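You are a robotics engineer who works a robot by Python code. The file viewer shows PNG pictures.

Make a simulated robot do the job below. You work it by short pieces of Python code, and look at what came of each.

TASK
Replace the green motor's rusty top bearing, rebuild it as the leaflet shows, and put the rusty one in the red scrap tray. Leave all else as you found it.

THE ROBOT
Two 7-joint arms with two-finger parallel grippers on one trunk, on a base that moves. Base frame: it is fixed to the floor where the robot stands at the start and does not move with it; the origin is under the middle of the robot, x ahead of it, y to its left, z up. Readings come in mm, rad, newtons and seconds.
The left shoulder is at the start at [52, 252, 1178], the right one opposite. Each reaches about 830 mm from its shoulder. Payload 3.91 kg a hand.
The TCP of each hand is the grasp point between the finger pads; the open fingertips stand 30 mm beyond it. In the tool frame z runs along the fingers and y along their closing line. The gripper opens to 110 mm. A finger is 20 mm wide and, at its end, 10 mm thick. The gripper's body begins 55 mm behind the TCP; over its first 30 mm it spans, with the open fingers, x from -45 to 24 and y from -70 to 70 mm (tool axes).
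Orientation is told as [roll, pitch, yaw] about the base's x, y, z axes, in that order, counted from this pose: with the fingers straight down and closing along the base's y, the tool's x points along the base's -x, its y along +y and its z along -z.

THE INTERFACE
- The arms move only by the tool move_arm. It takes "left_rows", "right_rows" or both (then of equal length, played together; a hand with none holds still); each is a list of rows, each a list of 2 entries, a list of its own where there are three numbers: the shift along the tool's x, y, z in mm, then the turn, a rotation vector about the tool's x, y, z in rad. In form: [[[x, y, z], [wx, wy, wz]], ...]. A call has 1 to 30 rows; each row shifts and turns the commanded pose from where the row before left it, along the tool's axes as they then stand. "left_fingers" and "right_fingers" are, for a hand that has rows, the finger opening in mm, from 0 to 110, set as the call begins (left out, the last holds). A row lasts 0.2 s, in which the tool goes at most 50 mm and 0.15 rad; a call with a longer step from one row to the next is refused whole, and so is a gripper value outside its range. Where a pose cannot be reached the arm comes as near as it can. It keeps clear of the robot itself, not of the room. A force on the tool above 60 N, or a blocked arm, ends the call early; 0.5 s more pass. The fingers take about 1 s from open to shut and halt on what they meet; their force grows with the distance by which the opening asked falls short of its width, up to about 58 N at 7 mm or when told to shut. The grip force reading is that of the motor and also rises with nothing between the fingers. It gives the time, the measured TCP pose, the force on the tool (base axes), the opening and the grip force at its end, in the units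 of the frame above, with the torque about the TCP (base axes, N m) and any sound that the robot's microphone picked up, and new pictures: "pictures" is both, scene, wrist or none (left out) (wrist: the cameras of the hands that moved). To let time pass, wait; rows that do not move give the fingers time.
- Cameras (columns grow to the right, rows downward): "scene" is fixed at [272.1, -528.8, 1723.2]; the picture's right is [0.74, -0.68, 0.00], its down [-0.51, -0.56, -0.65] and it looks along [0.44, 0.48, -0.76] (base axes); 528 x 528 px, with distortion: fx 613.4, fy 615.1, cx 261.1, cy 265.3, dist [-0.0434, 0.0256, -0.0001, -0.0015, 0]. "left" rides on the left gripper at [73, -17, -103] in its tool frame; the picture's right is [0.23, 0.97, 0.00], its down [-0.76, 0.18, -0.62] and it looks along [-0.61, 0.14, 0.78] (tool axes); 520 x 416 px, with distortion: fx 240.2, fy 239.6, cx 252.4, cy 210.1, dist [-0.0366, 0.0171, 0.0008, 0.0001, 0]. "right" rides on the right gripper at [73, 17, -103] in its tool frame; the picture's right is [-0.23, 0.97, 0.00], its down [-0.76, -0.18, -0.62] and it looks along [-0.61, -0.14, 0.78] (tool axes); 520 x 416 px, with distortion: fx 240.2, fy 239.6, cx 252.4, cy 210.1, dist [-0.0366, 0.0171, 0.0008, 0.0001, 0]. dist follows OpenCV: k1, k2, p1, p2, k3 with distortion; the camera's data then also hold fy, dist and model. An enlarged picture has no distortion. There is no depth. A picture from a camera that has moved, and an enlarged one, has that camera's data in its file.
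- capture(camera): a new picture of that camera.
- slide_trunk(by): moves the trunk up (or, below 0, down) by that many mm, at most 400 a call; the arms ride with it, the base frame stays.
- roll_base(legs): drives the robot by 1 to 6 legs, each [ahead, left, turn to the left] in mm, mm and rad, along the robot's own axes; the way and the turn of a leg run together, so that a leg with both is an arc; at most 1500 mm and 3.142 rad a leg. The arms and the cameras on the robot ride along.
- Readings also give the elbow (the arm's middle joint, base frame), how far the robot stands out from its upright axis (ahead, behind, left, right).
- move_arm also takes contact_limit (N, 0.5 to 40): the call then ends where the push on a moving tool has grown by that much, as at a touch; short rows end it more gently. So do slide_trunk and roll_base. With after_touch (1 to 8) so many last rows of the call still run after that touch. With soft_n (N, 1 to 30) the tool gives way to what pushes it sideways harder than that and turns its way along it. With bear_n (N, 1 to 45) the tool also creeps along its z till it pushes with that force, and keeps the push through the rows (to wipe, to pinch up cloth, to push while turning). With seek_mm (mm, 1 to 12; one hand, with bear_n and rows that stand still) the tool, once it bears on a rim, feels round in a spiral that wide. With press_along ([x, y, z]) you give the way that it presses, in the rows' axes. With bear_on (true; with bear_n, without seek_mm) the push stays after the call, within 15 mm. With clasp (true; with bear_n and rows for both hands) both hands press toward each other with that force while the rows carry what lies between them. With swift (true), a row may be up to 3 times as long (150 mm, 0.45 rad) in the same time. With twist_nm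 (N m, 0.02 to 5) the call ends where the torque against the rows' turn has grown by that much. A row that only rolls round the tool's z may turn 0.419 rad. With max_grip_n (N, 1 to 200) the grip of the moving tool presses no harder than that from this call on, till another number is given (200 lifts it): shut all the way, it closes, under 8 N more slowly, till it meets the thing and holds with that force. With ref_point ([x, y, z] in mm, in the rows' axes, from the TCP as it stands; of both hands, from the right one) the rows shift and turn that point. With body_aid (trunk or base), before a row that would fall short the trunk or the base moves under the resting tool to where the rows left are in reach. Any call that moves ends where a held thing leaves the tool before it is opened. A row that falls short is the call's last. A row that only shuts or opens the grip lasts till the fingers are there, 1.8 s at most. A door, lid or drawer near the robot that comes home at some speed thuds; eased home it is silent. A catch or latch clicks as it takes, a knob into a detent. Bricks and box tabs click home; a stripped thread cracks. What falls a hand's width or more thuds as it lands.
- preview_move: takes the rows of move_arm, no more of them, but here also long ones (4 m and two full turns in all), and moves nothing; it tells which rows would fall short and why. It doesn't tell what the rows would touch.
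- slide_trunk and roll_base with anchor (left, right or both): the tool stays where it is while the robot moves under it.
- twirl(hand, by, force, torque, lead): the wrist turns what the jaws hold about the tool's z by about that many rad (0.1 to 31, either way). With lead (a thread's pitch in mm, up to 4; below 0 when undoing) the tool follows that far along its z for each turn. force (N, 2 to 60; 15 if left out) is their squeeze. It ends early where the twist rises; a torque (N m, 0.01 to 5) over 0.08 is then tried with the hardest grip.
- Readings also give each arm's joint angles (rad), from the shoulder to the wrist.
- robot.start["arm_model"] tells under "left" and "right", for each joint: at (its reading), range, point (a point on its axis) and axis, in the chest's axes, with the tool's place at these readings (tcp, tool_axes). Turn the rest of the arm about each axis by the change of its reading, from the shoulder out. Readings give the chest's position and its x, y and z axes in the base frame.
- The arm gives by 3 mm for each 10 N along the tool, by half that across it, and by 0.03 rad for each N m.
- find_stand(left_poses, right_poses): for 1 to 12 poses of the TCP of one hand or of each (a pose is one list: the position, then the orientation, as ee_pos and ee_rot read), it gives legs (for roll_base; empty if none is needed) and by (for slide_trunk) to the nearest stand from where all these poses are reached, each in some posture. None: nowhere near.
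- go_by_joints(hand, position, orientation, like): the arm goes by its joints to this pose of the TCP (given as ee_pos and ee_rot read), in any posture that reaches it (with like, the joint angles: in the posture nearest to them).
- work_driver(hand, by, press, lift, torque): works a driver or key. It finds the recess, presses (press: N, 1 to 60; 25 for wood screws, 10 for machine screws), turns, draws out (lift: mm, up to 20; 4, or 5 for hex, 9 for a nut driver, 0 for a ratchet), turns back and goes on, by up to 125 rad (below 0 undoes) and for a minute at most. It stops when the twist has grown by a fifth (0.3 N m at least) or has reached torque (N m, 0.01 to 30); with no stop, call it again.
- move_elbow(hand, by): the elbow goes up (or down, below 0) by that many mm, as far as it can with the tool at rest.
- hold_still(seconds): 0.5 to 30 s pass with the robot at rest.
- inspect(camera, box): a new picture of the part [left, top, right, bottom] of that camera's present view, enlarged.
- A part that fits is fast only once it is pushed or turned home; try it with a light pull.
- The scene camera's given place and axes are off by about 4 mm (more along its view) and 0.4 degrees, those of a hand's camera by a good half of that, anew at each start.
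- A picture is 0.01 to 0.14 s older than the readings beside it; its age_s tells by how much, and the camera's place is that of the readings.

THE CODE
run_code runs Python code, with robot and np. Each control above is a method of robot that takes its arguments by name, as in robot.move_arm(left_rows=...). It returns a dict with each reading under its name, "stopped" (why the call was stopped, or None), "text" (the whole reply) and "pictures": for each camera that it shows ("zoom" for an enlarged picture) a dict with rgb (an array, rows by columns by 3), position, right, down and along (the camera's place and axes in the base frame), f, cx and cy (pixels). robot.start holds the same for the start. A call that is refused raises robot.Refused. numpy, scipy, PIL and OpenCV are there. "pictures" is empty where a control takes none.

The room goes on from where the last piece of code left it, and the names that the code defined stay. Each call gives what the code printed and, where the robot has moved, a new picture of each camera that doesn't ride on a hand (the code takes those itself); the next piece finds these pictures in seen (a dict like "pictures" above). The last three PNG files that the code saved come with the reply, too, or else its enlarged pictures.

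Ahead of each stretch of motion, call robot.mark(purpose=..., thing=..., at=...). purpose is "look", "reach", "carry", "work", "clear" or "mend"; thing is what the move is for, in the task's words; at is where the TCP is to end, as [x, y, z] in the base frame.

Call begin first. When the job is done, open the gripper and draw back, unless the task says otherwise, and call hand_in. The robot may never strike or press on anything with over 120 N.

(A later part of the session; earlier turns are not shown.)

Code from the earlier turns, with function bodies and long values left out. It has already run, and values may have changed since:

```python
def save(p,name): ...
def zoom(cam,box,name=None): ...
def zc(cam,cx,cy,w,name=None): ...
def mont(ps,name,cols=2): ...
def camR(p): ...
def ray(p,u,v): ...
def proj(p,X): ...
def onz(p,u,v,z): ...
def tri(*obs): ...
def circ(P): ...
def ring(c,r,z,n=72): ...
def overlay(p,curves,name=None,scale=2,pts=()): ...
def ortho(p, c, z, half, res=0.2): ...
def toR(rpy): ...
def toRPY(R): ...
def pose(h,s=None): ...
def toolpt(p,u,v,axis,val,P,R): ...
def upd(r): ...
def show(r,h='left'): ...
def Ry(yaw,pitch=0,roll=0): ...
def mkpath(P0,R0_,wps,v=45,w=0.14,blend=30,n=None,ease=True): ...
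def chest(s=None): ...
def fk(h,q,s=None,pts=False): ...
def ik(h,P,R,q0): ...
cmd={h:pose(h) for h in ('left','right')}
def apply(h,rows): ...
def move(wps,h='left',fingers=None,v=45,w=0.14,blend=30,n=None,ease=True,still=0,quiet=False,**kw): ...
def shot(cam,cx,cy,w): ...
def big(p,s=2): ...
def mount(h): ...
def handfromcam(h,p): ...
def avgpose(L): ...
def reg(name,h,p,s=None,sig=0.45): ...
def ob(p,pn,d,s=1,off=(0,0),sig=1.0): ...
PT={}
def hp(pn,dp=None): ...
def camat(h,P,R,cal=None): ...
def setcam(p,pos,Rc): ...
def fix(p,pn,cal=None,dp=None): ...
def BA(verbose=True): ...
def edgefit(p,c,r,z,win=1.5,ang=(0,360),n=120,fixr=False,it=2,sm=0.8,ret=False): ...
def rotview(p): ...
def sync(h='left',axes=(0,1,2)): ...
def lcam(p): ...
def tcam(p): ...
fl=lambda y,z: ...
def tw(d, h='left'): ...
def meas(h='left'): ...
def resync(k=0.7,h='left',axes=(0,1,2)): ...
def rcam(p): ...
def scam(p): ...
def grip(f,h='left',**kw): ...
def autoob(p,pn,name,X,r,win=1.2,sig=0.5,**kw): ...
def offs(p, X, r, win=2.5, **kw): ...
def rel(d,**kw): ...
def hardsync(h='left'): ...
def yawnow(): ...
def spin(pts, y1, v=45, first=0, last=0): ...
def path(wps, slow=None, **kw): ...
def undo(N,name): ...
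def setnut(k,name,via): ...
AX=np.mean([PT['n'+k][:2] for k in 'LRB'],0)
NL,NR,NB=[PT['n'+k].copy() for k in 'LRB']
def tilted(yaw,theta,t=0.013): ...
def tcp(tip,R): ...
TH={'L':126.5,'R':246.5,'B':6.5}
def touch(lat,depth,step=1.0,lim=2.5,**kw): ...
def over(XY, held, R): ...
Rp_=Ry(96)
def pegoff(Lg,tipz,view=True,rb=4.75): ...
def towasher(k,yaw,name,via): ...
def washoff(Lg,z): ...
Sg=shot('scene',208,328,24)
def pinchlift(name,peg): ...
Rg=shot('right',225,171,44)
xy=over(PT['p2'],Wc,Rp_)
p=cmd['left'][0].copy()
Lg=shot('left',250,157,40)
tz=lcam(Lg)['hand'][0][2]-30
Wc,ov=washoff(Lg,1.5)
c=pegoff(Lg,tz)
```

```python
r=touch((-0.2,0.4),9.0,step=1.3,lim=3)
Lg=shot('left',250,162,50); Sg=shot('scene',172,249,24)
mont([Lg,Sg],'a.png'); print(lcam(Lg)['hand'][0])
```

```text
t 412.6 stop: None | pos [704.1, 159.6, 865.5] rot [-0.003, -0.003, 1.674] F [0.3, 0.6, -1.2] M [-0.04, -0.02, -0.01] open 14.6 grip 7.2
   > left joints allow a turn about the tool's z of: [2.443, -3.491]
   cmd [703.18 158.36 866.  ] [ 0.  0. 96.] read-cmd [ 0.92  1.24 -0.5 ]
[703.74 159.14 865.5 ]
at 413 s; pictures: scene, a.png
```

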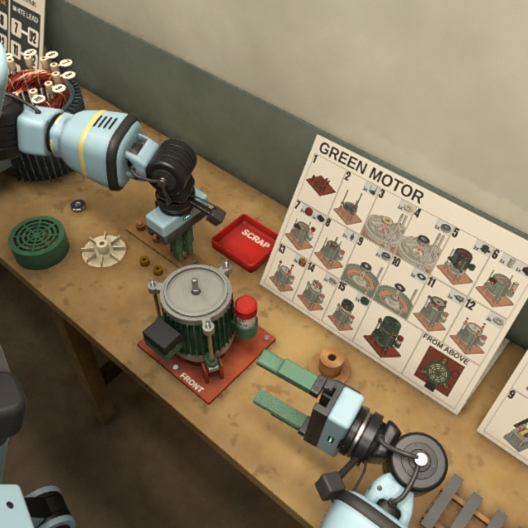

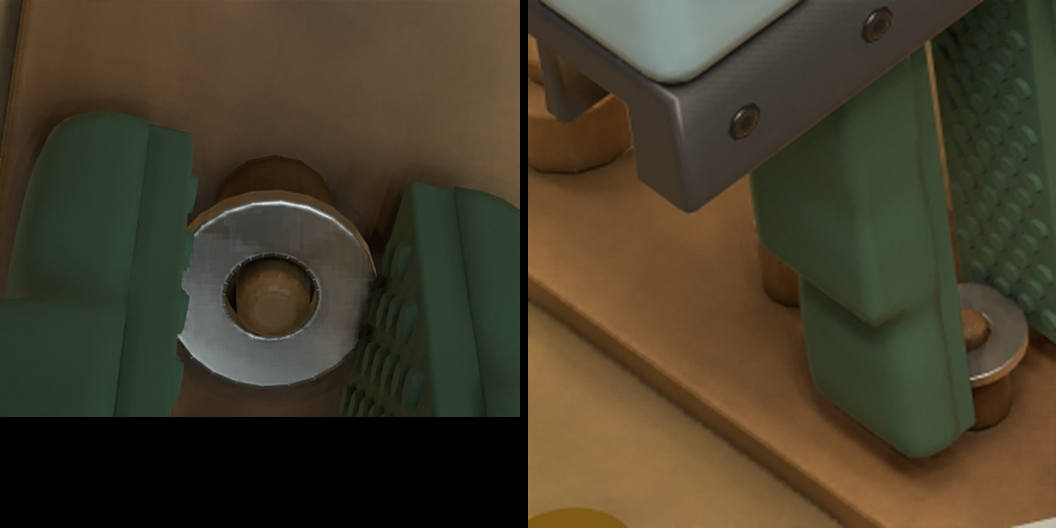

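```python
robot.mark(purpose='clear',thing='right washer',at=(cmd['left'][0]+[0,0,30]).tolist())
grip(22)
Lg=towasher('B',36,'rear washer',[695,110,1050])
Rg=shot('right',234,222,34); Sg=shot('scene',172,250,44)
c,ov=washoff(Lg,976-(lcam(Lg)['hand'][0][2]-30))
mont([ov,rotview(Rg),Sg],'a.png',3)
```

```text
t 413.7 stop: None | pos [704.1, 159.5, 865.5] rot [-0.003, -0.003, 1.674] F [0.7, 0.6, 0.6] M [0.0, -0.02, -0.03] open 22.4 grip 0.0
   > left joints allow a turn about the tool's z of: [2.443, -3.491]
t 414.8 stop: None | pos [704.0, 158.7, 879.6] rot [-0.003, -0.003, 1.674] F [-1.4, -0.3, 0.2] M [0.01, 0.01, -0.03] open 22.4 grip 0.1
   > left joints allow a turn about the tool's z of: [2.443, -3.491]
   cmd [703.18 158.36 880.  ] [ 0.  0. 96.] read-cmd [ 0.82  0.34 -0.4 ]
t 418.8 stop: None | pos [672.2, -15.5, 1010.5] rot [-0.005, -0.018, 0.629] F [0.0, -0.7, 0.8] M [-0.04, 0.0, 0.03] open 22.4 grip 0.1
   > left joints allow a turn about the tool's z of: [1.745, -4.189]
   cmd [ 672.23  -15.63 1011.  ] [-0.37 -0.65 36.  ] read-cmd [-0.03  0.13 -0.5 ] elbow [578.9, 279.2, 1161.5] rows 17
washer (array([-0.2 ,  0.44]), 7.9, 0.138, 118) (array([-0.19,  0.43]), 7.89, 0.052, 104) hand [ 672.63  -16.14 1010.25] [-0.26 -1.01 36.01]
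at 419 s; pictures: scene, a.png
```

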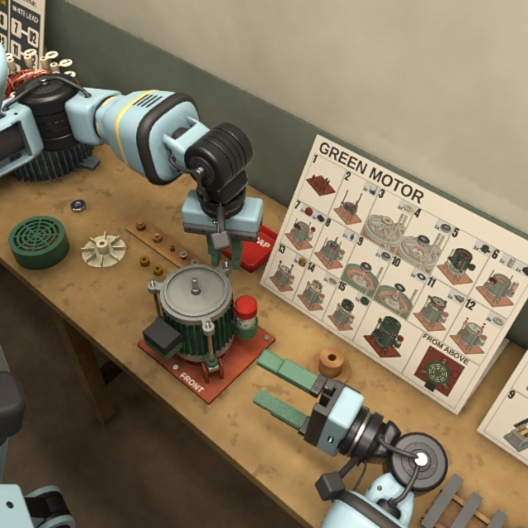

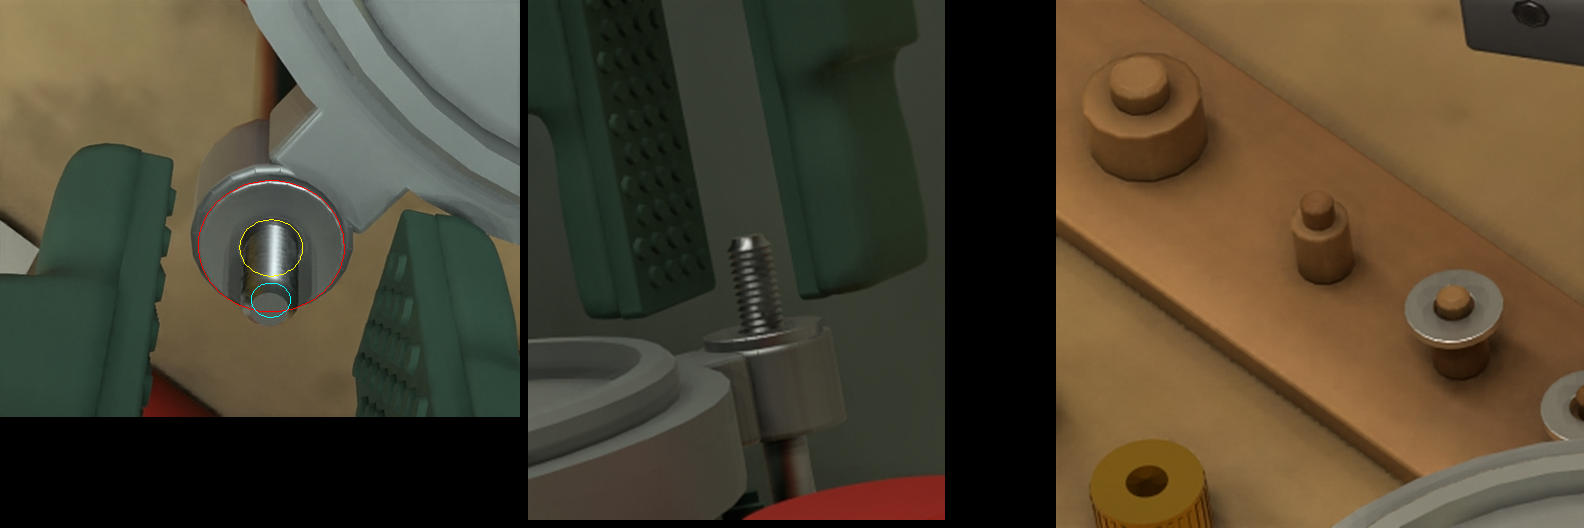

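```python
r=touch((-0.1,0.2),10)
Lg=shot('left',250,160,70); Rg0=shot('right',230,222,30)
c,ov0=washoff(Lg,1.5); hz=lcam(Lg)['hand'][0][2]
if r['stopped'] and hz<1005.6 and np.abs(c).max()<1.2:
    r=pinchlift('rear washer','p3')
Lg=shot('left',250,160,70); Rg=shot('right',238,222,34)
c,ov=washoff(Lg,1.5)
mont([ov0,rotview(Rg0),ov,rotview(Rg)],'a.png',2)
```

```text
t 421.4 stop: stopped in row 10 (left hand): the force on the tool changed by as much as was asked; the commanded pose now lies on the row's line, as far along as the tool got | pos [673.0, -14.8, 1004.0] rot [-0.005, -0.018, 0.629] F [-0.3, -0.4, 0.3] M [0.04, -0.01, -0.02] open 20.7 grip 0.1
   > left joints allow a turn about the tool's z of: [1.745, -4.189]
   > stopped in row 10 (left hand): the force on the tool changed by as much as was asked; the commanded pose now lies on the row's line, as far along as the tool got
   cmd [ 672.03  -15.52 1001.  ] [-0.37 -0.65 36.  ] read-cmd [0.97 0.72 3.  ]
   resync [ 673.54  -16.25 1003.66] -> [ 672.03  -15.52 1003.66]
washer (array([-0.18,  1.23]), 7.9, 0.232, 112) (array([-0.2 ,  1.22]), 7.86, 0.084, 107) hand [ 673.54  -16.25 1003.66] [-0.29 -0.99 36.01]
washer (array([-0.18,  1.24]), 7.9, 0.233, 112) (array([-0.2 ,  1.22]), 7.86, 0.089, 107) hand [ 673.54  -16.25 1003.66] [-0.29 -0.99 36.01]
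at 421 s; pictures: scene, a.png
```

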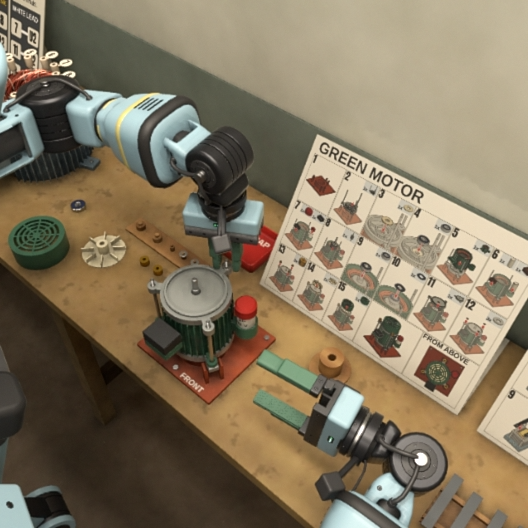

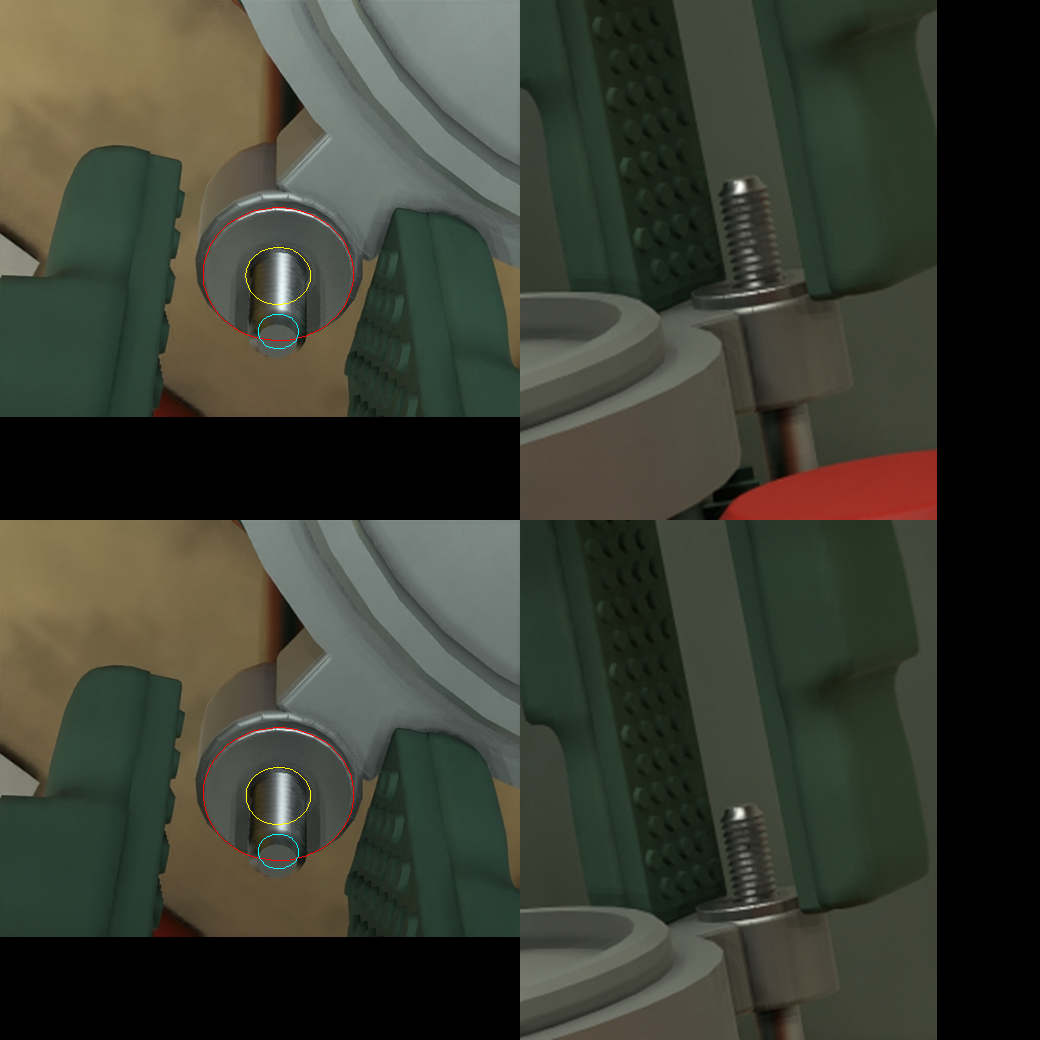

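```python
r=rel((0,0.8,0.1),n=1,fingers=0,max_grip_n=8,still=3)
if 13<r['left_opening']<16.5:
    robot.mark(purpose='carry',thing='rear washer',at=[*PT['p3'][:2],866])
    r=move([(cmd['left'][0]+[0,0,18],None)],v=2.5,contact_limit=8)
Lg=shot('left',250,160,70); Rg=shot('right',238,222,34)
Wc,ov=washoff(Lg,1.5)
mont([ov,rotview(Rg)],'a.png',2)
```

```text
t 422.8 stop: None | pos [671.0, -15.6, 1005.2] rot [-0.005, -0.018, 0.629] F [-0.8, 0.8, 0.3] M [-0.01, 0.05, 0.01] open 13.9 grip 9.8
   > left joints allow a turn about the tool's z of: [1.745, -4.189]
   cmd [ 671.56  -14.88 1003.76] [-0.37 -0.65 36.  ] read-cmd [-0.56 -0.72  1.44]
t 423.9 stop: stopped in row 4 (left hand): the held thing left the tool; the commanded pose is now the measured one | pos [671.6, -17.1, 1008.1] rot [-0.015, -0.016, 0.626] F [0.9, -0.8, 3.3] M [-0.07, -0.08, -0.03] open 8.1 grip 28.7
   > left joints allow a turn about the tool's z of: [1.745, -4.189]
   > stopped in row 4 (left hand): the held thing left the tool; the commanded pose is now the measured one
   cmd [ 671.56  -14.88 1021.76] [-0.37 -0.65 36.  ] read-cmd [  0.04  -2.22 -13.66]
washer (array([0.23, 0.24]), 7.9, 0.713, 106) (array([0.23, 0.31]), 7.79, 0.16, 95) hand [ 672.65  -17.06 1008.05] [-0.74 -0.88 35.9 ]
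at 425 s; pictures: scene, a.png
```

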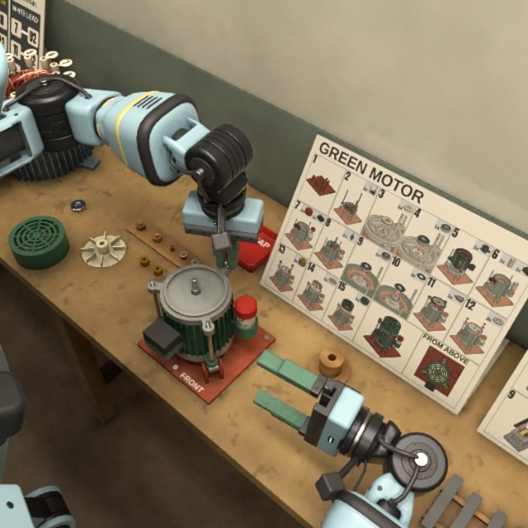

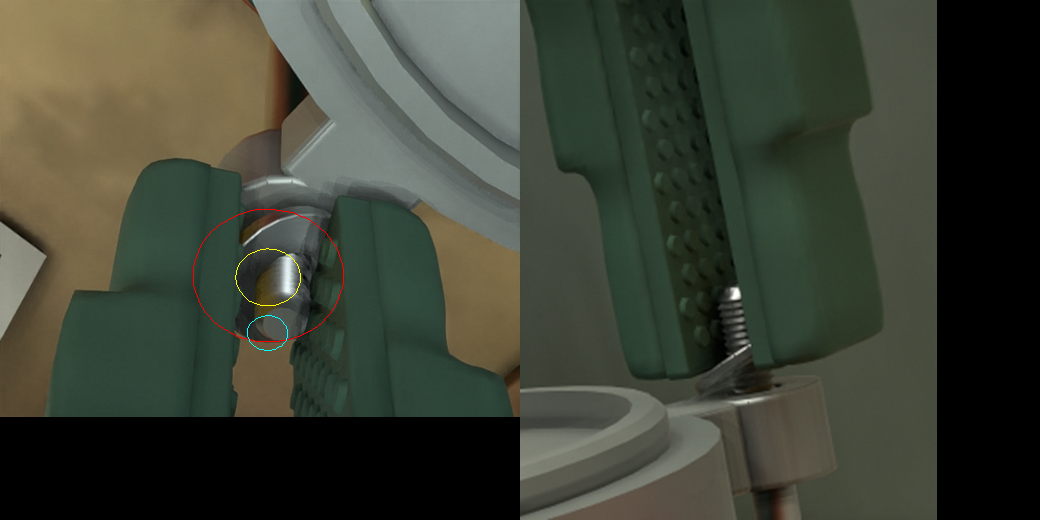

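```python
robot.mark(purpose='mend',thing='rear washer',at=[*NB[:2],1004])
grip(21)
hardsync()
Lg=shot('left',250,160,70); Rg=shot('right',232,222,30)
c,ov=washoff(Lg,975.7-(cmd['left'][0][2]-30))
mont([ov,rotview(Rg)],'a.png',2)
```

```text
t 426.0 stop: None | pos [672.4, -15.3, 1006.8] rot [-0.011, -0.016, 0.626] F [-0.2, -0.2, -0.5] M [0.01, -0.02, 0.01] open 21.7 grip 0.1
   > left joints allow a turn about the tool's z of: [1.745, -4.189]
   hardsync [ 672.53  -16.22 1006.79] [-0.59 -0.94 35.93]
washer (array([0.43, 0.25]), 7.9, 0.297, 116) (array([0.41, 0.27]), 7.86, 0.056, 101) hand [ 672.53  -16.22 1006.79] [-0.59 -0.94 35.93]
at 426 s; pictures: scene, a.png
```

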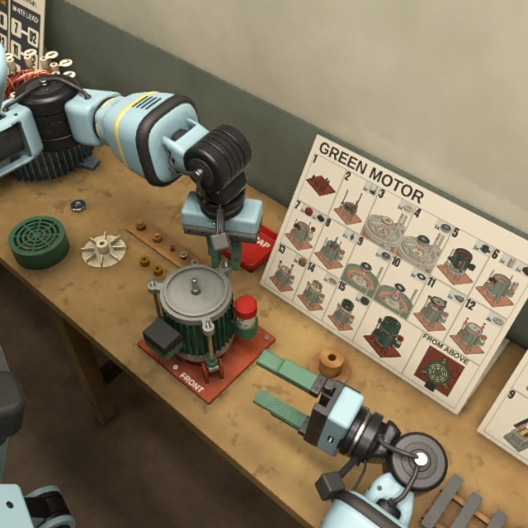

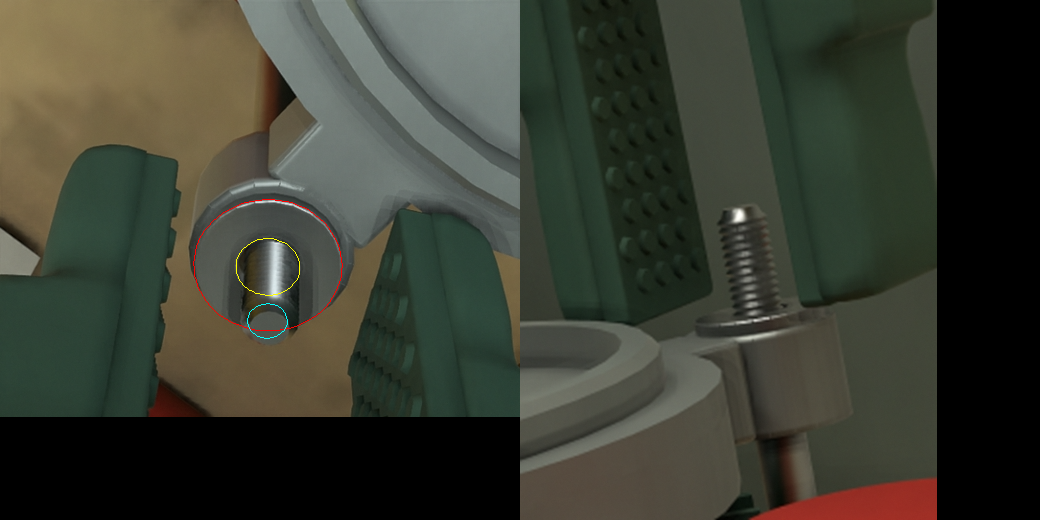

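```python
Rw=tilted(36,TH['B'],0.008); tip=cmd['left'][0]+30*cmd['left'][1][:,2]
r=move([(tcp(tip+[0,0,-0.8],Rw),Rw),(tcp(tip+[0,0,-6.5],Rw),Rw)],v=0.9,blend=0.1,ease=False,contact_limit=2.5)
sync(axes=(2,)); resync(1.0,axes=(2,))
Lg=shot('left',250,160,70); Rg0=shot('right',232,222,30)
c,ov0=washoff(Lg,1.5); hz=lcam(Lg)['hand'][0][2]
mont([ov0,rotview(Rg0)],'a.png',2)
```

```text
t 428.0 stop: stopped in row 8 (left hand): the force on the tool changed by as much as was asked; the commanded pose now lies on the row's line, as far along as the tool got | pos [672.7, -15.6, 1003.9] rot [-0.002, -0.005, 0.626] F [-0.1, -0.2, -0.1] M [-0.02, 0.01, -0.01] open 21.7 grip 0.1
   > left joints allow a turn about the tool's z of: [1.745, -4.189]
   > stopped in row 8 (left hand): the force on the tool changed by as much as was asked; the commanded pose now lies on the row's line, as far along as the tool got
   cmd [ 672.88  -16.21 1000.3 ] [-0.23 -0.4  36.  ] read-cmd [-0.18  0.61  3.6 ]
   resync [ 673.33  -16.71 1004.02] -> [ 672.88  -16.21 1004.02]
washer (array([0.54, 0.57]), 7.9, 0.131, 117) (array([0.55, 0.56]), 7.87, 0.051, 102) hand [ 673.33  -16.71 1004.02] [-0.13 -0.29 35.88]
at 428 s; pictures: scene, a.png
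```

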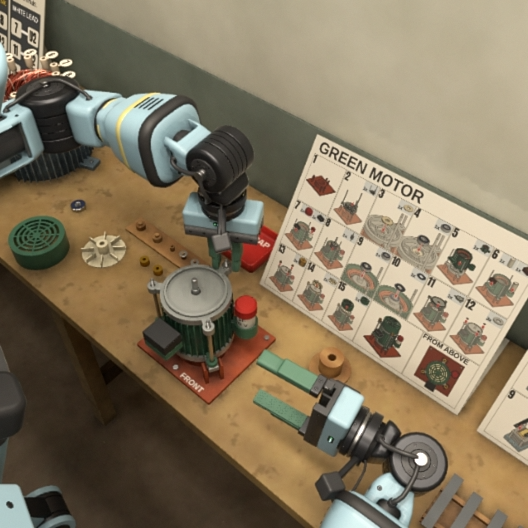

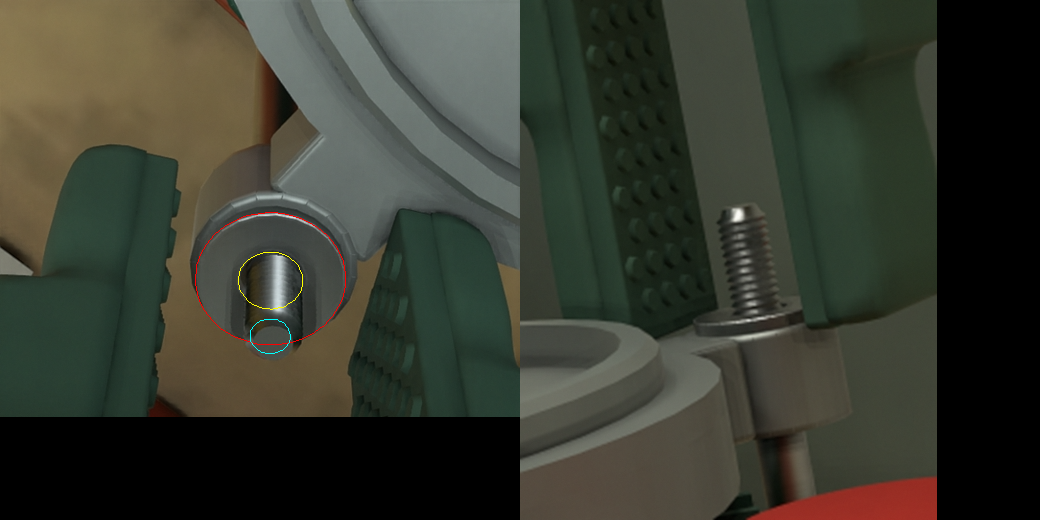

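```python
r=pinchlift('rear washer','p3')
Lg=shot('left',250,160,70); Rg=shot('right',238,222,34)
Wc,ov=washoff(Lg,1.5)
mont([ov,rotview(Rg)],'a.png',2)
```

```text
t 429.0 stop: None | pos [672.5, -15.5, 1004.0] rot [-0.002, -0.005, 0.626] F [0.0, 0.0, -0.6] M [0.07, 0.01, 0.02] open 14.6 grip 10.9
   > left joints allow a turn about the tool's z of: [1.745, -4.189]
t 431.2 stop: stopped in row 9 (left hand): the held thing left the tool; the commanded pose is now the measured one | pos [673.7, -15.2, 1017.8] rot [-0.003, -0.005, 0.626] F [-0.1, 0.0, -0.9] M [0.02, 0.0, 0.0] open 0.0 grip 44.9
   > left joints allow a turn about the tool's z of: [1.745, -4.189]
   > stopped in row 9 (left hand): the held thing left the tool; the commanded pose is now the measured one
   cmd [ 672.88  -16.21 1022.02] [-0.23 -0.4  36.  ] read-cmd [ 0.82  1.01 -4.22]
washer (array([-2.13, -2.56]), 7.9, 0.57, 94) (array([-2.64, -2.55]), 7.83, 0.157, 91) hand [ 673.12  -16.6  1017.7 ] [-0.14 -0.27 35.89]
at 431 s; pictures: scene, a.png
```

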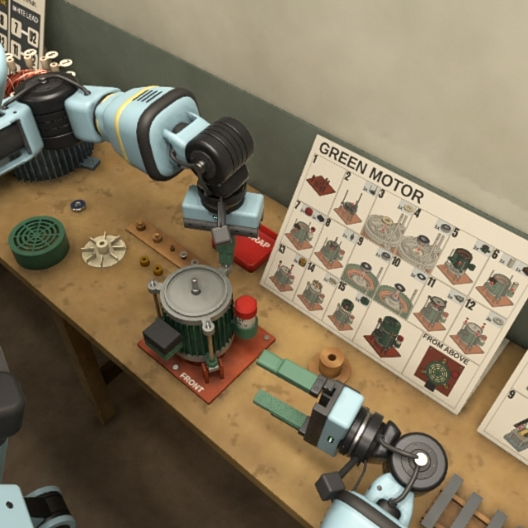

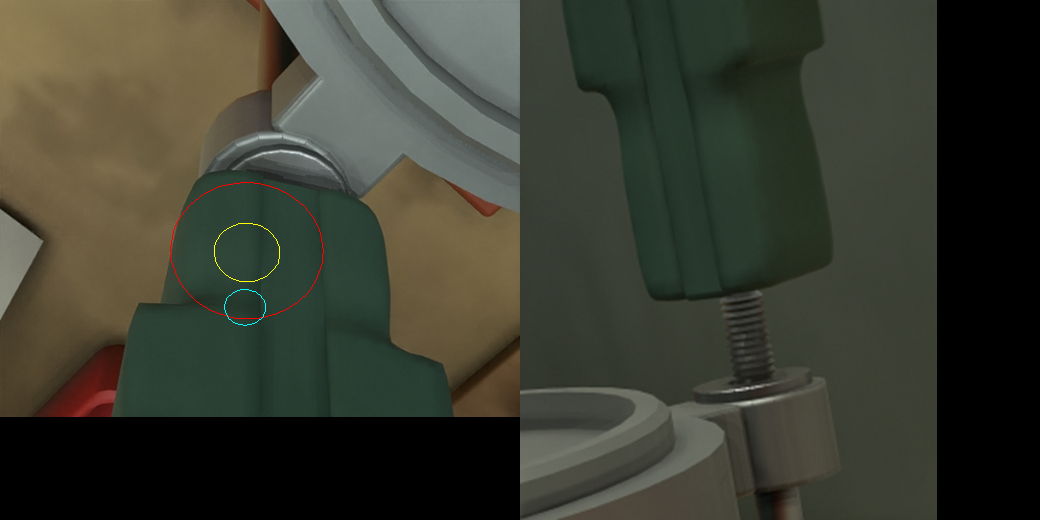

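```python
robot.mark(purpose='mend',thing='rear washer',at=[*NB[:2],1004])
grip(21); hardsync()
Lg=shot('left',250,150,70)
c,ov=washoff(Lg,975.7-(cmd['left'][0][2]-30))
Rw=tilted(36,TH['B'],0.007); tip=cmd['left'][0]+30*cmd['left'][1][:,2]+tw(0.6*c)
r=move([(tcp([*tip[:2],978],Rw),Rw)],v=4)
Lg=shot('left',250,160,70)
c,ov2=washoff(Lg,975.7-(lcam(Lg)['hand'][0][2]-30))
mont([ov,ov2],'a.png',2)
```

```text
t 432.0 stop: None | pos [672.7, -15.7, 1016.8] rot [-0.003, -0.005, 0.626] F [-0.2, -1.7, -0.1] M [0.04, 0.03, -0.01] open 21.1 grip 0.0
   > left joints allow a turn about the tool's z of: [1.745, -4.189]
   hardsync [ 672.77  -16.56 1016.96] [-0.18 -0.25 35.85]
washer (array([-0.04,  1.45]), 7.9, 0.066, 115) (array([-0.04,  1.45]), 7.91, 0.033, 108) hand [ 672.77  -16.56 1016.96] [-0.18 -0.25 35.85]
t 433.3 stop: None | pos [671.6, -13.1, 1006.9] rot [-0.004, -0.005, 0.624] F [-0.3, -0.3, -0.5] M [0.0, -0.02, 0.02] open 21.1 grip 0.0
   > left joints allow a turn about the tool's z of: [1.745, -4.189]
   cmd [ 672.2   -15.89 1008.  ] [-0.2  -0.35 36.  ] read-cmd [-0.6   2.79 -1.1 ]
washer (array([-0.79, -0.76]), 7.9, 0.064, 117) (array([-0.83, -0.75]), 7.86, 0.047, 108) hand [ 671.58  -14.54 1006.63] [-0.22 -0.34 35.84]
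at 433 s; pictures: scene, a.png
```

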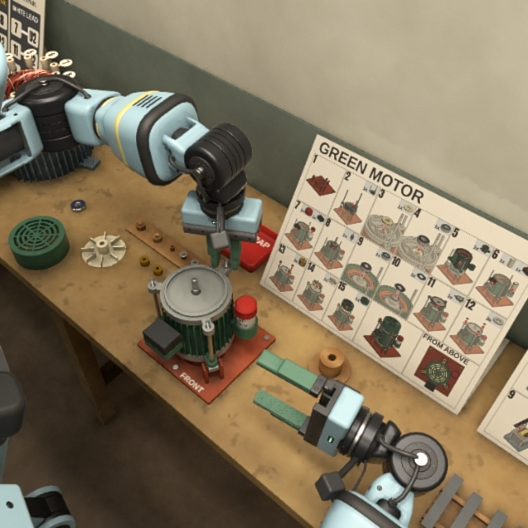

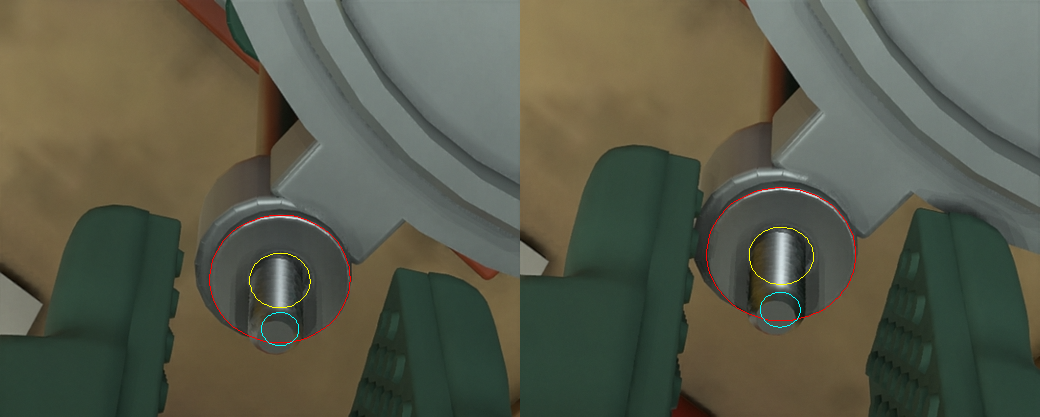

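```python
r=touch((-0.4,-0.3),6,step=0.8)
Lg=shot('left',250,160,70); Rg0=shot('right',230,222,22)
c,ov0=washoff(Lg,1.5)
mont([ov0,rotview(Rg0)],'a.png',2)
```

```text
t 435.2 stop: stopped in row 7 (left hand): the force on the tool changed by as much as was asked; the commanded pose now lies on the row's line, as far along as the tool got | pos [671.4, -13.5, 1002.9] rot [-0.003, -0.006, 0.626] F [-0.3, -0.6, 0.0] M [-0.01, 0.06, 0.02] open 21.1 grip 0.0
   > left joints allow a turn about the tool's z of: [1.745, -4.189]
   > stopped in row 7 (left hand): the force on the tool changed by as much as was asked; the commanded pose now lies on the row's line, as far along as the tool got
   cmd [ 672.05  -16.37 1002.  ] [-0.2  -0.35 36.  ] read-cmd [-0.65  2.87  0.9 ]
   resync [ 672.28  -14.1  1003.17] -> [ 672.05  -16.37 1003.17]
washer (array([-0.22, -0.6 ]), 7.9, 0.07, 115) (array([-0.23, -0.58]), 7.89, 0.047, 108) hand [ 672.28  -14.1  1003.17] [-0.17 -0.33 35.91]
at 435 s; pictures: scene, a.png
```

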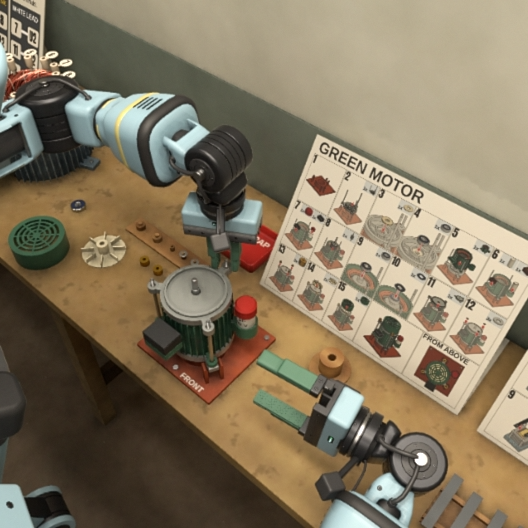

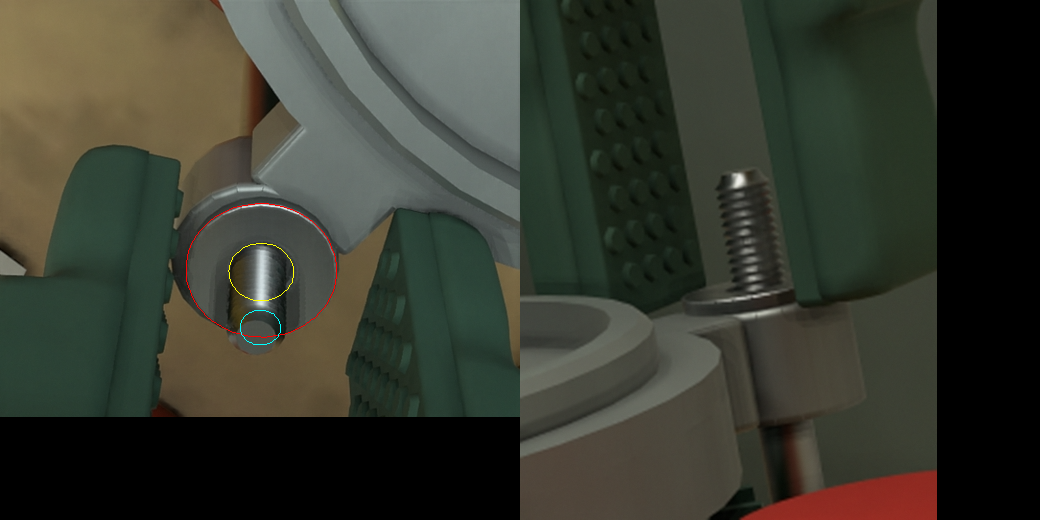

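```python
r=rel((0,-0.1,-0.8),n=1,fingers=0,max_grip_n=7,still=5); print(r.get('left_mean force'))
Lg=shot('left',250,160,70); Rg0=shot('right',230,222,22)
mont([Lg,rotview(Rg0)],'a.png',2)
```

```text
t 437.1 stop: None | pos [672.7, -13.9, 1004.1] rot [-0.003, -0.006, 0.626] F [-0.1, 0.6, -0.1] M [0.01, 0.03, -0.02] open 14.5 grip 7.0
   > left joints allow a turn about the tool's z of: [1.745, -4.189]
   cmd [ 672.12  -16.45 1002.37] [-0.2  -0.35 36.  ] read-cmd [0.58 2.55 1.73]
[0.11, 0.1, 0.05]
at 437 s; pictures: scene, a.png
```

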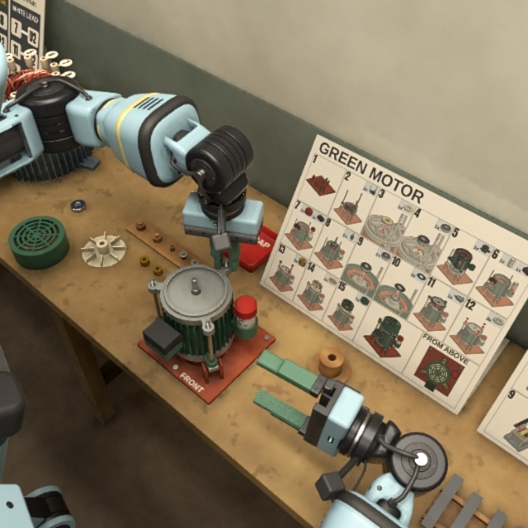

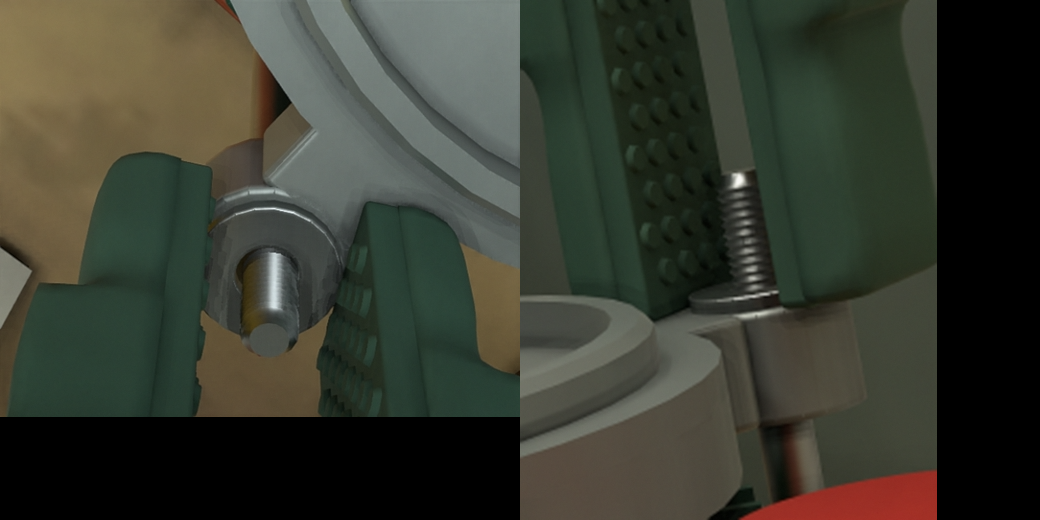

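```python
robot.mark(purpose='carry',thing='rear washer',at=[*PT['p3'][:2],866])
r=move([(cmd['left'][0]+[0,0,7.5],None)],v=2.5,contact_limit=6,ease=False)
Lg=shot('left',250,160,50); Rg0=shot('right',232,222,22)
mont([Lg,rotview(Rg0)],'a.png',2)
```

```text
t 438.1 stop: None | pos [672.8, -15.7, 1010.5] rot [-0.003, -0.006, 0.626] F [0.4, -0.2, -0.3] M [0.02, 0.0, 0.0] open 14.5 grip 7.4
   > left joints allow a turn about the tool's z of: [1.745, -4.189]
   cmd [ 672.12  -16.45 1009.87] [-0.2  -0.35 36.  ] read-cmd [0.68 0.75 0.63]
at 438 s; pictures: scene, a.png
```

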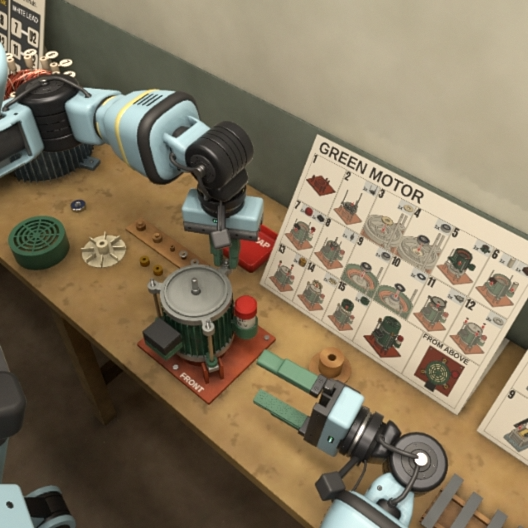

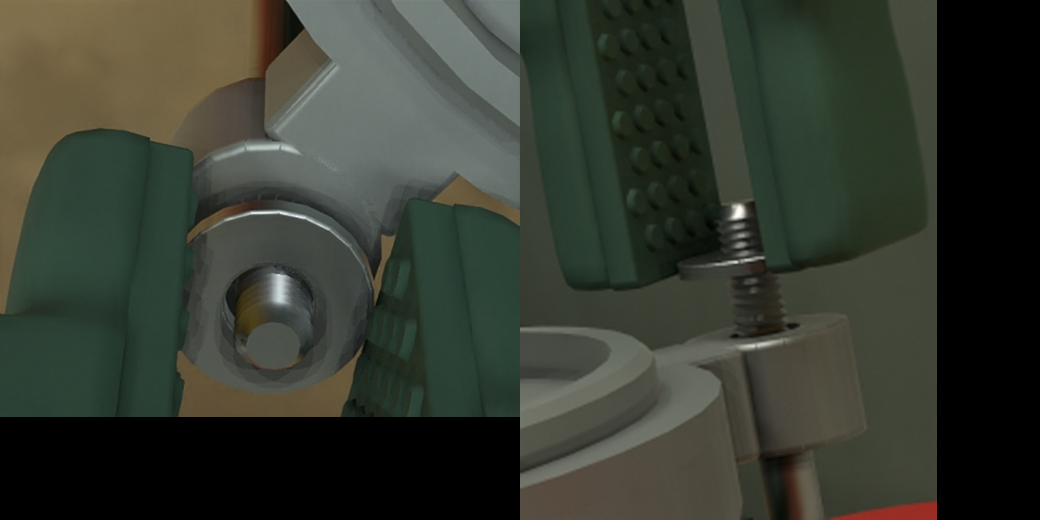

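```python
r=move([(cmd['left'][0]+tw((0,0.3,0))+[0,0,2],None),(cmd['left'][0]+tw((0,0.3,0))+[0,0,10],None)],v=2.5,blend=0.1,contact_limit=6,ease=False)
Lg=shot('left',250,160,70); Rg=shot('right',238,222,30)
Wc,ov=washoff(Lg,1.3)
mont([ov,rotview(Rg)],'a.png',2)
```

```text
t 439.4 stop: None | pos [671.2, -14.6, 1023.1] rot [-0.003, -0.006, 0.626] F [-0.8, -0.6, 0.0] M [-0.01, 0.03, 0.01] open 14.5 grip 7.3
   > left joints allow a turn about the tool's z of: [1.745, -4.189]
   cmd [ 671.94  -16.21 1019.87] [-0.2  -0.35 36.  ] read-cmd [-0.74  1.61  3.23]
washer (array([-0.03,  0.  ]), 7.9, 0.437, 112) (array([0.21, 0.07]), 7.67, 0.083, 105) hand [ 671.88  -15.04 1022.51] [-0.16 -0.31 35.92]
at 439 s; pictures: scene, a.png
```

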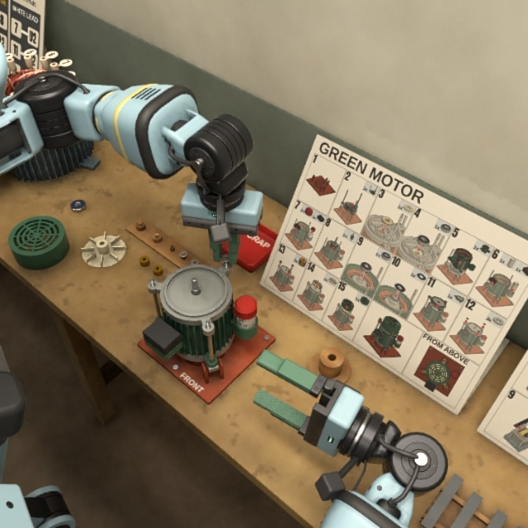

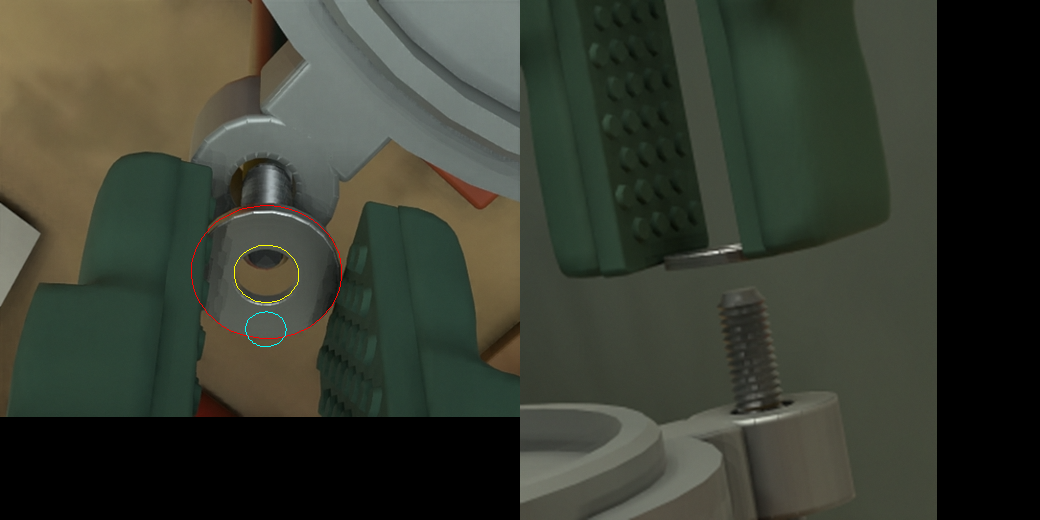

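```python
resync(0.7)
Wc=np.array([0.15,0.05]); xy=over(PT['p3'],Wc,Rp_)
p=cmd['left'][0].copy()
r=path([(p+[2,4,12],None),([697,150,1020],Ry(80)),([*xy,930],Rp_),([*xy,890],None)],slow=[*xy,875],blend=40,v=30)
Lg=shot('left',250,157,40); tz=lcam(Lg)['hand'][0][2]-30
c=pegoff(Lg,tz); print(tz,c-Wc)
```

```text
resync [ 671.88  -15.04 1022.51] -> [ 671.9   -15.39 1021.72]
t 443.0 stop: None | pos [699.9, 193.0, 874.7] rot [0.001, -0.002, 1.672] F [0.6, 0.3, 0.9] M [0.02, 0.0, 0.0] open 14.5 grip 7.1
   > left joints allow a turn about the tool's z of: [2.443, -3.491]
   cmd [699.71 191.33 875.  ] [ 0.  0. 96.] read-cmd [ 0.19  1.67 -0.3 ] elbow [503.1, 426.3, 1111.3] rows 17
foot (array([-0.89, -0.04]), 4.75, 0.01, 120)
shoulder (array([-0.71, -0.02]), 4.75, 0.027, 120)
844.3690470346094 [-1.04 -0.09]
at 443 s; pictures: scene, a.png
```

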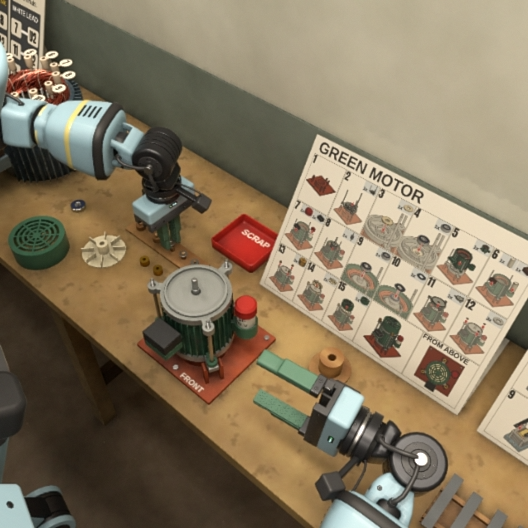

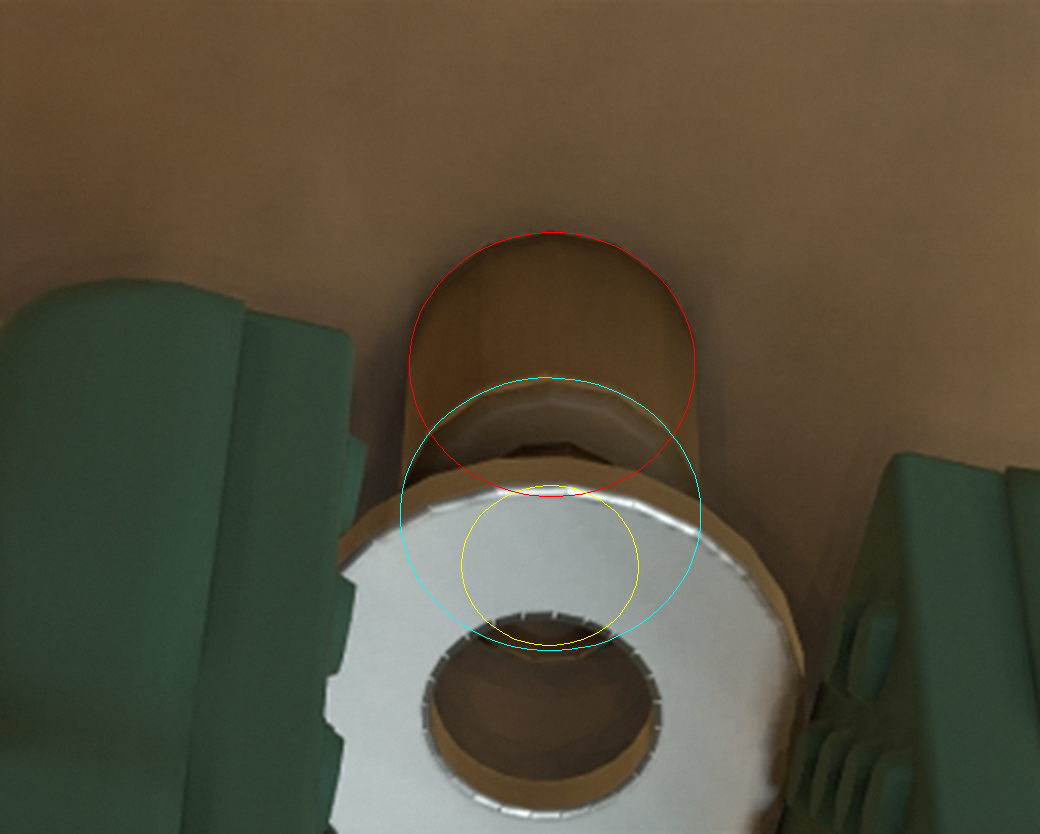

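```python
r=touch((-0.55,-0.15),8.6,step=1.3,lim=3)
Lg=shot('left',250,162,50); Sg=shot('scene',172,249,24)
mont([Lg,Sg],'a.png'); print(lcam(Lg)['hand'][0])
```

```text
t 445.1 stop: stopped in row 7 (left hand): the force on the tool changed by as much as was asked; the commanded pose now lies on the row's line, as far along as the tool got | pos [700.0, 192.2, 867.7] rot [0.003, -0.002, 1.672] F [0.1, -0.6, 0.8] M [-0.02, 0.0, 0.02] open 14.5 grip 7.7
   > left joints allow a turn about the tool's z of: [2.443, -3.491]
   > stopped in row 7 (left hand): the force on the tool changed by as much as was asked; the commanded pose now lies on the row's line, as far along as the tool got
   cmd [699.92 190.8  866.4 ] [ 0.  0. 96.] read-cmd [0.08 1.4  1.3 ]
   resync [700.49 191.54 867.05] -> [699.92 190.8  867.05]
[700.49 191.54 867.05]
at 445 s; pictures: scene, a.png
```

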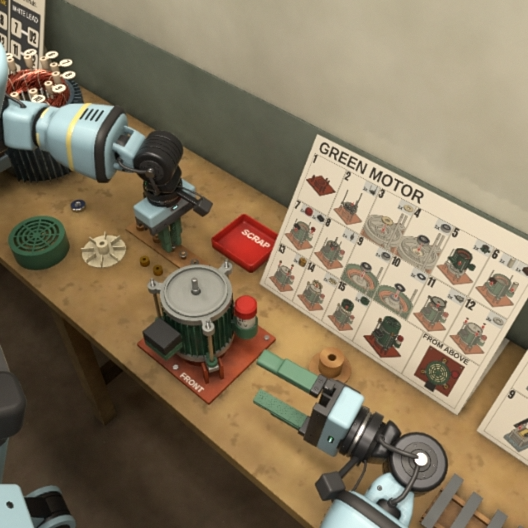

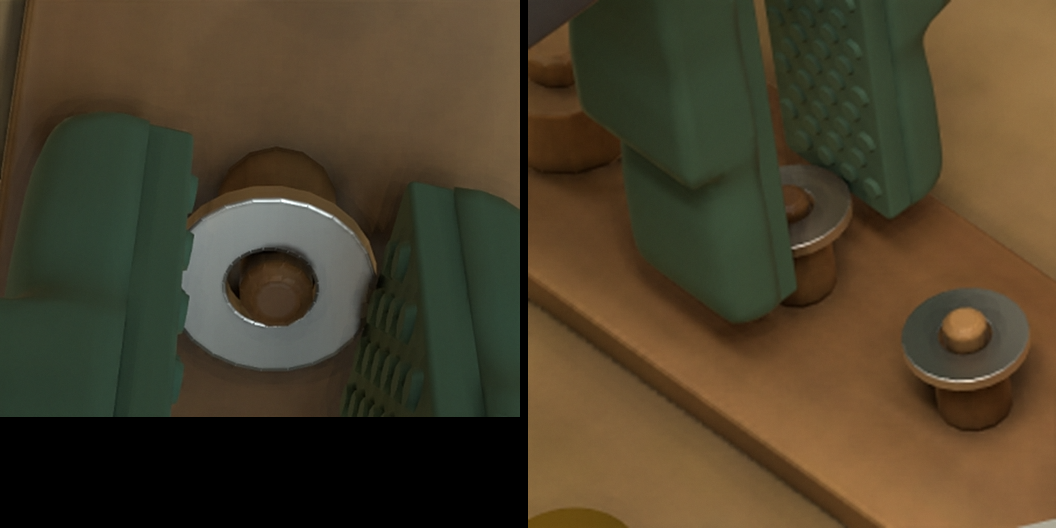

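```python
robot.mark(purpose='clear',thing='rear washer',at=(cmd['left'][0]+[0,0,30]).tolist())
grip(22)
La_=shot('left',250,162,50)
robot.mark(purpose='reach',thing='top end shield',at=[*AX,1004])
p=cmd['left'][0].copy()
move([(p+[0,0,16],None)],v=8)
r=path([(p+[0,0,60],None),([670,120,1058],Ry(55)),([*AX,1060],Ry(6.5)),([*AX,1028],None)],slow=[*AX,1013],blend=40,fingers=106)
Lg=shot('left',255,150,260); Rg=shot('right',225,185,100); Sg=shot('scene',172,250,44)
tz=lcam(Lg)['hand'][0][2]-30; print(tz)
for z in (978,978.5,979): print(z,edgefit(tcam(Lg),(0,0),49.5,z-tz,1.5),edgefit(tcam(Lg),(0,0),56,z-4-tz,1.5))
mont([La_,Lg,rotview(Rg),Sg],'a.png',2)
```

```text
t 445.7 stop: None | pos [700.0, 192.3, 867.8] rot [0.003, -0.002, 1.672] F [0.4, 0.6, -0.1] M [0.06, 0.0, 0.0] open 21.5 grip 0.1
   > left joints allow a turn about the tool's z of: [2.443, -3.491]
t 446.8 stop: None | pos [699.4, 190.0, 884.2] rot [0.003, -0.002, 1.672] F [-0.1, -0.4, -0.2] M [-0.02, 0.0, -0.05] open 21.5 grip 0.1
   > left joints allow a turn about the tool's z of: [2.443, -3.491]
   cmd [699.92 190.8  883.05] [ 0.  0. 96.] read-cmd [-0.52 -0.8   1.15]
t 450.7 stop: None | pos [602.5, -23.2, 1013.3] rot [0.001, -0.006, 0.11] F [0.8, -0.1, 0.2] M [0.03, 0.03, 0.02] open 106.4 grip 0.0
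   > left joints allow a turn about the tool's z of: [1.571, -4.363]
   cmd [ 603.21  -23.41 1013.  ] [0.  0.  6.5] read-cmd [-0.71  0.21  0.3 ] elbow [577.3, 284.6, 1165.8] rows 19
983.9216415831369
978 (array([ 1.35, -0.62]), 49.7, 0.231, 95) (array([-0.71, -0.99]), 55.16, 0.079, 104)
978.5 (array([ 1.06, -0.72]), 49.51, 0.27, 96) (array([-0.96, -1.04]), 54.96, 0.081, 105)
979 (array([ 0.8 , -0.77]), 49.34, 0.263, 96) (array([-1.21, -1.09]), 54.77, 0.081, 105)
at 451 s; pictures: scene, a.png
```

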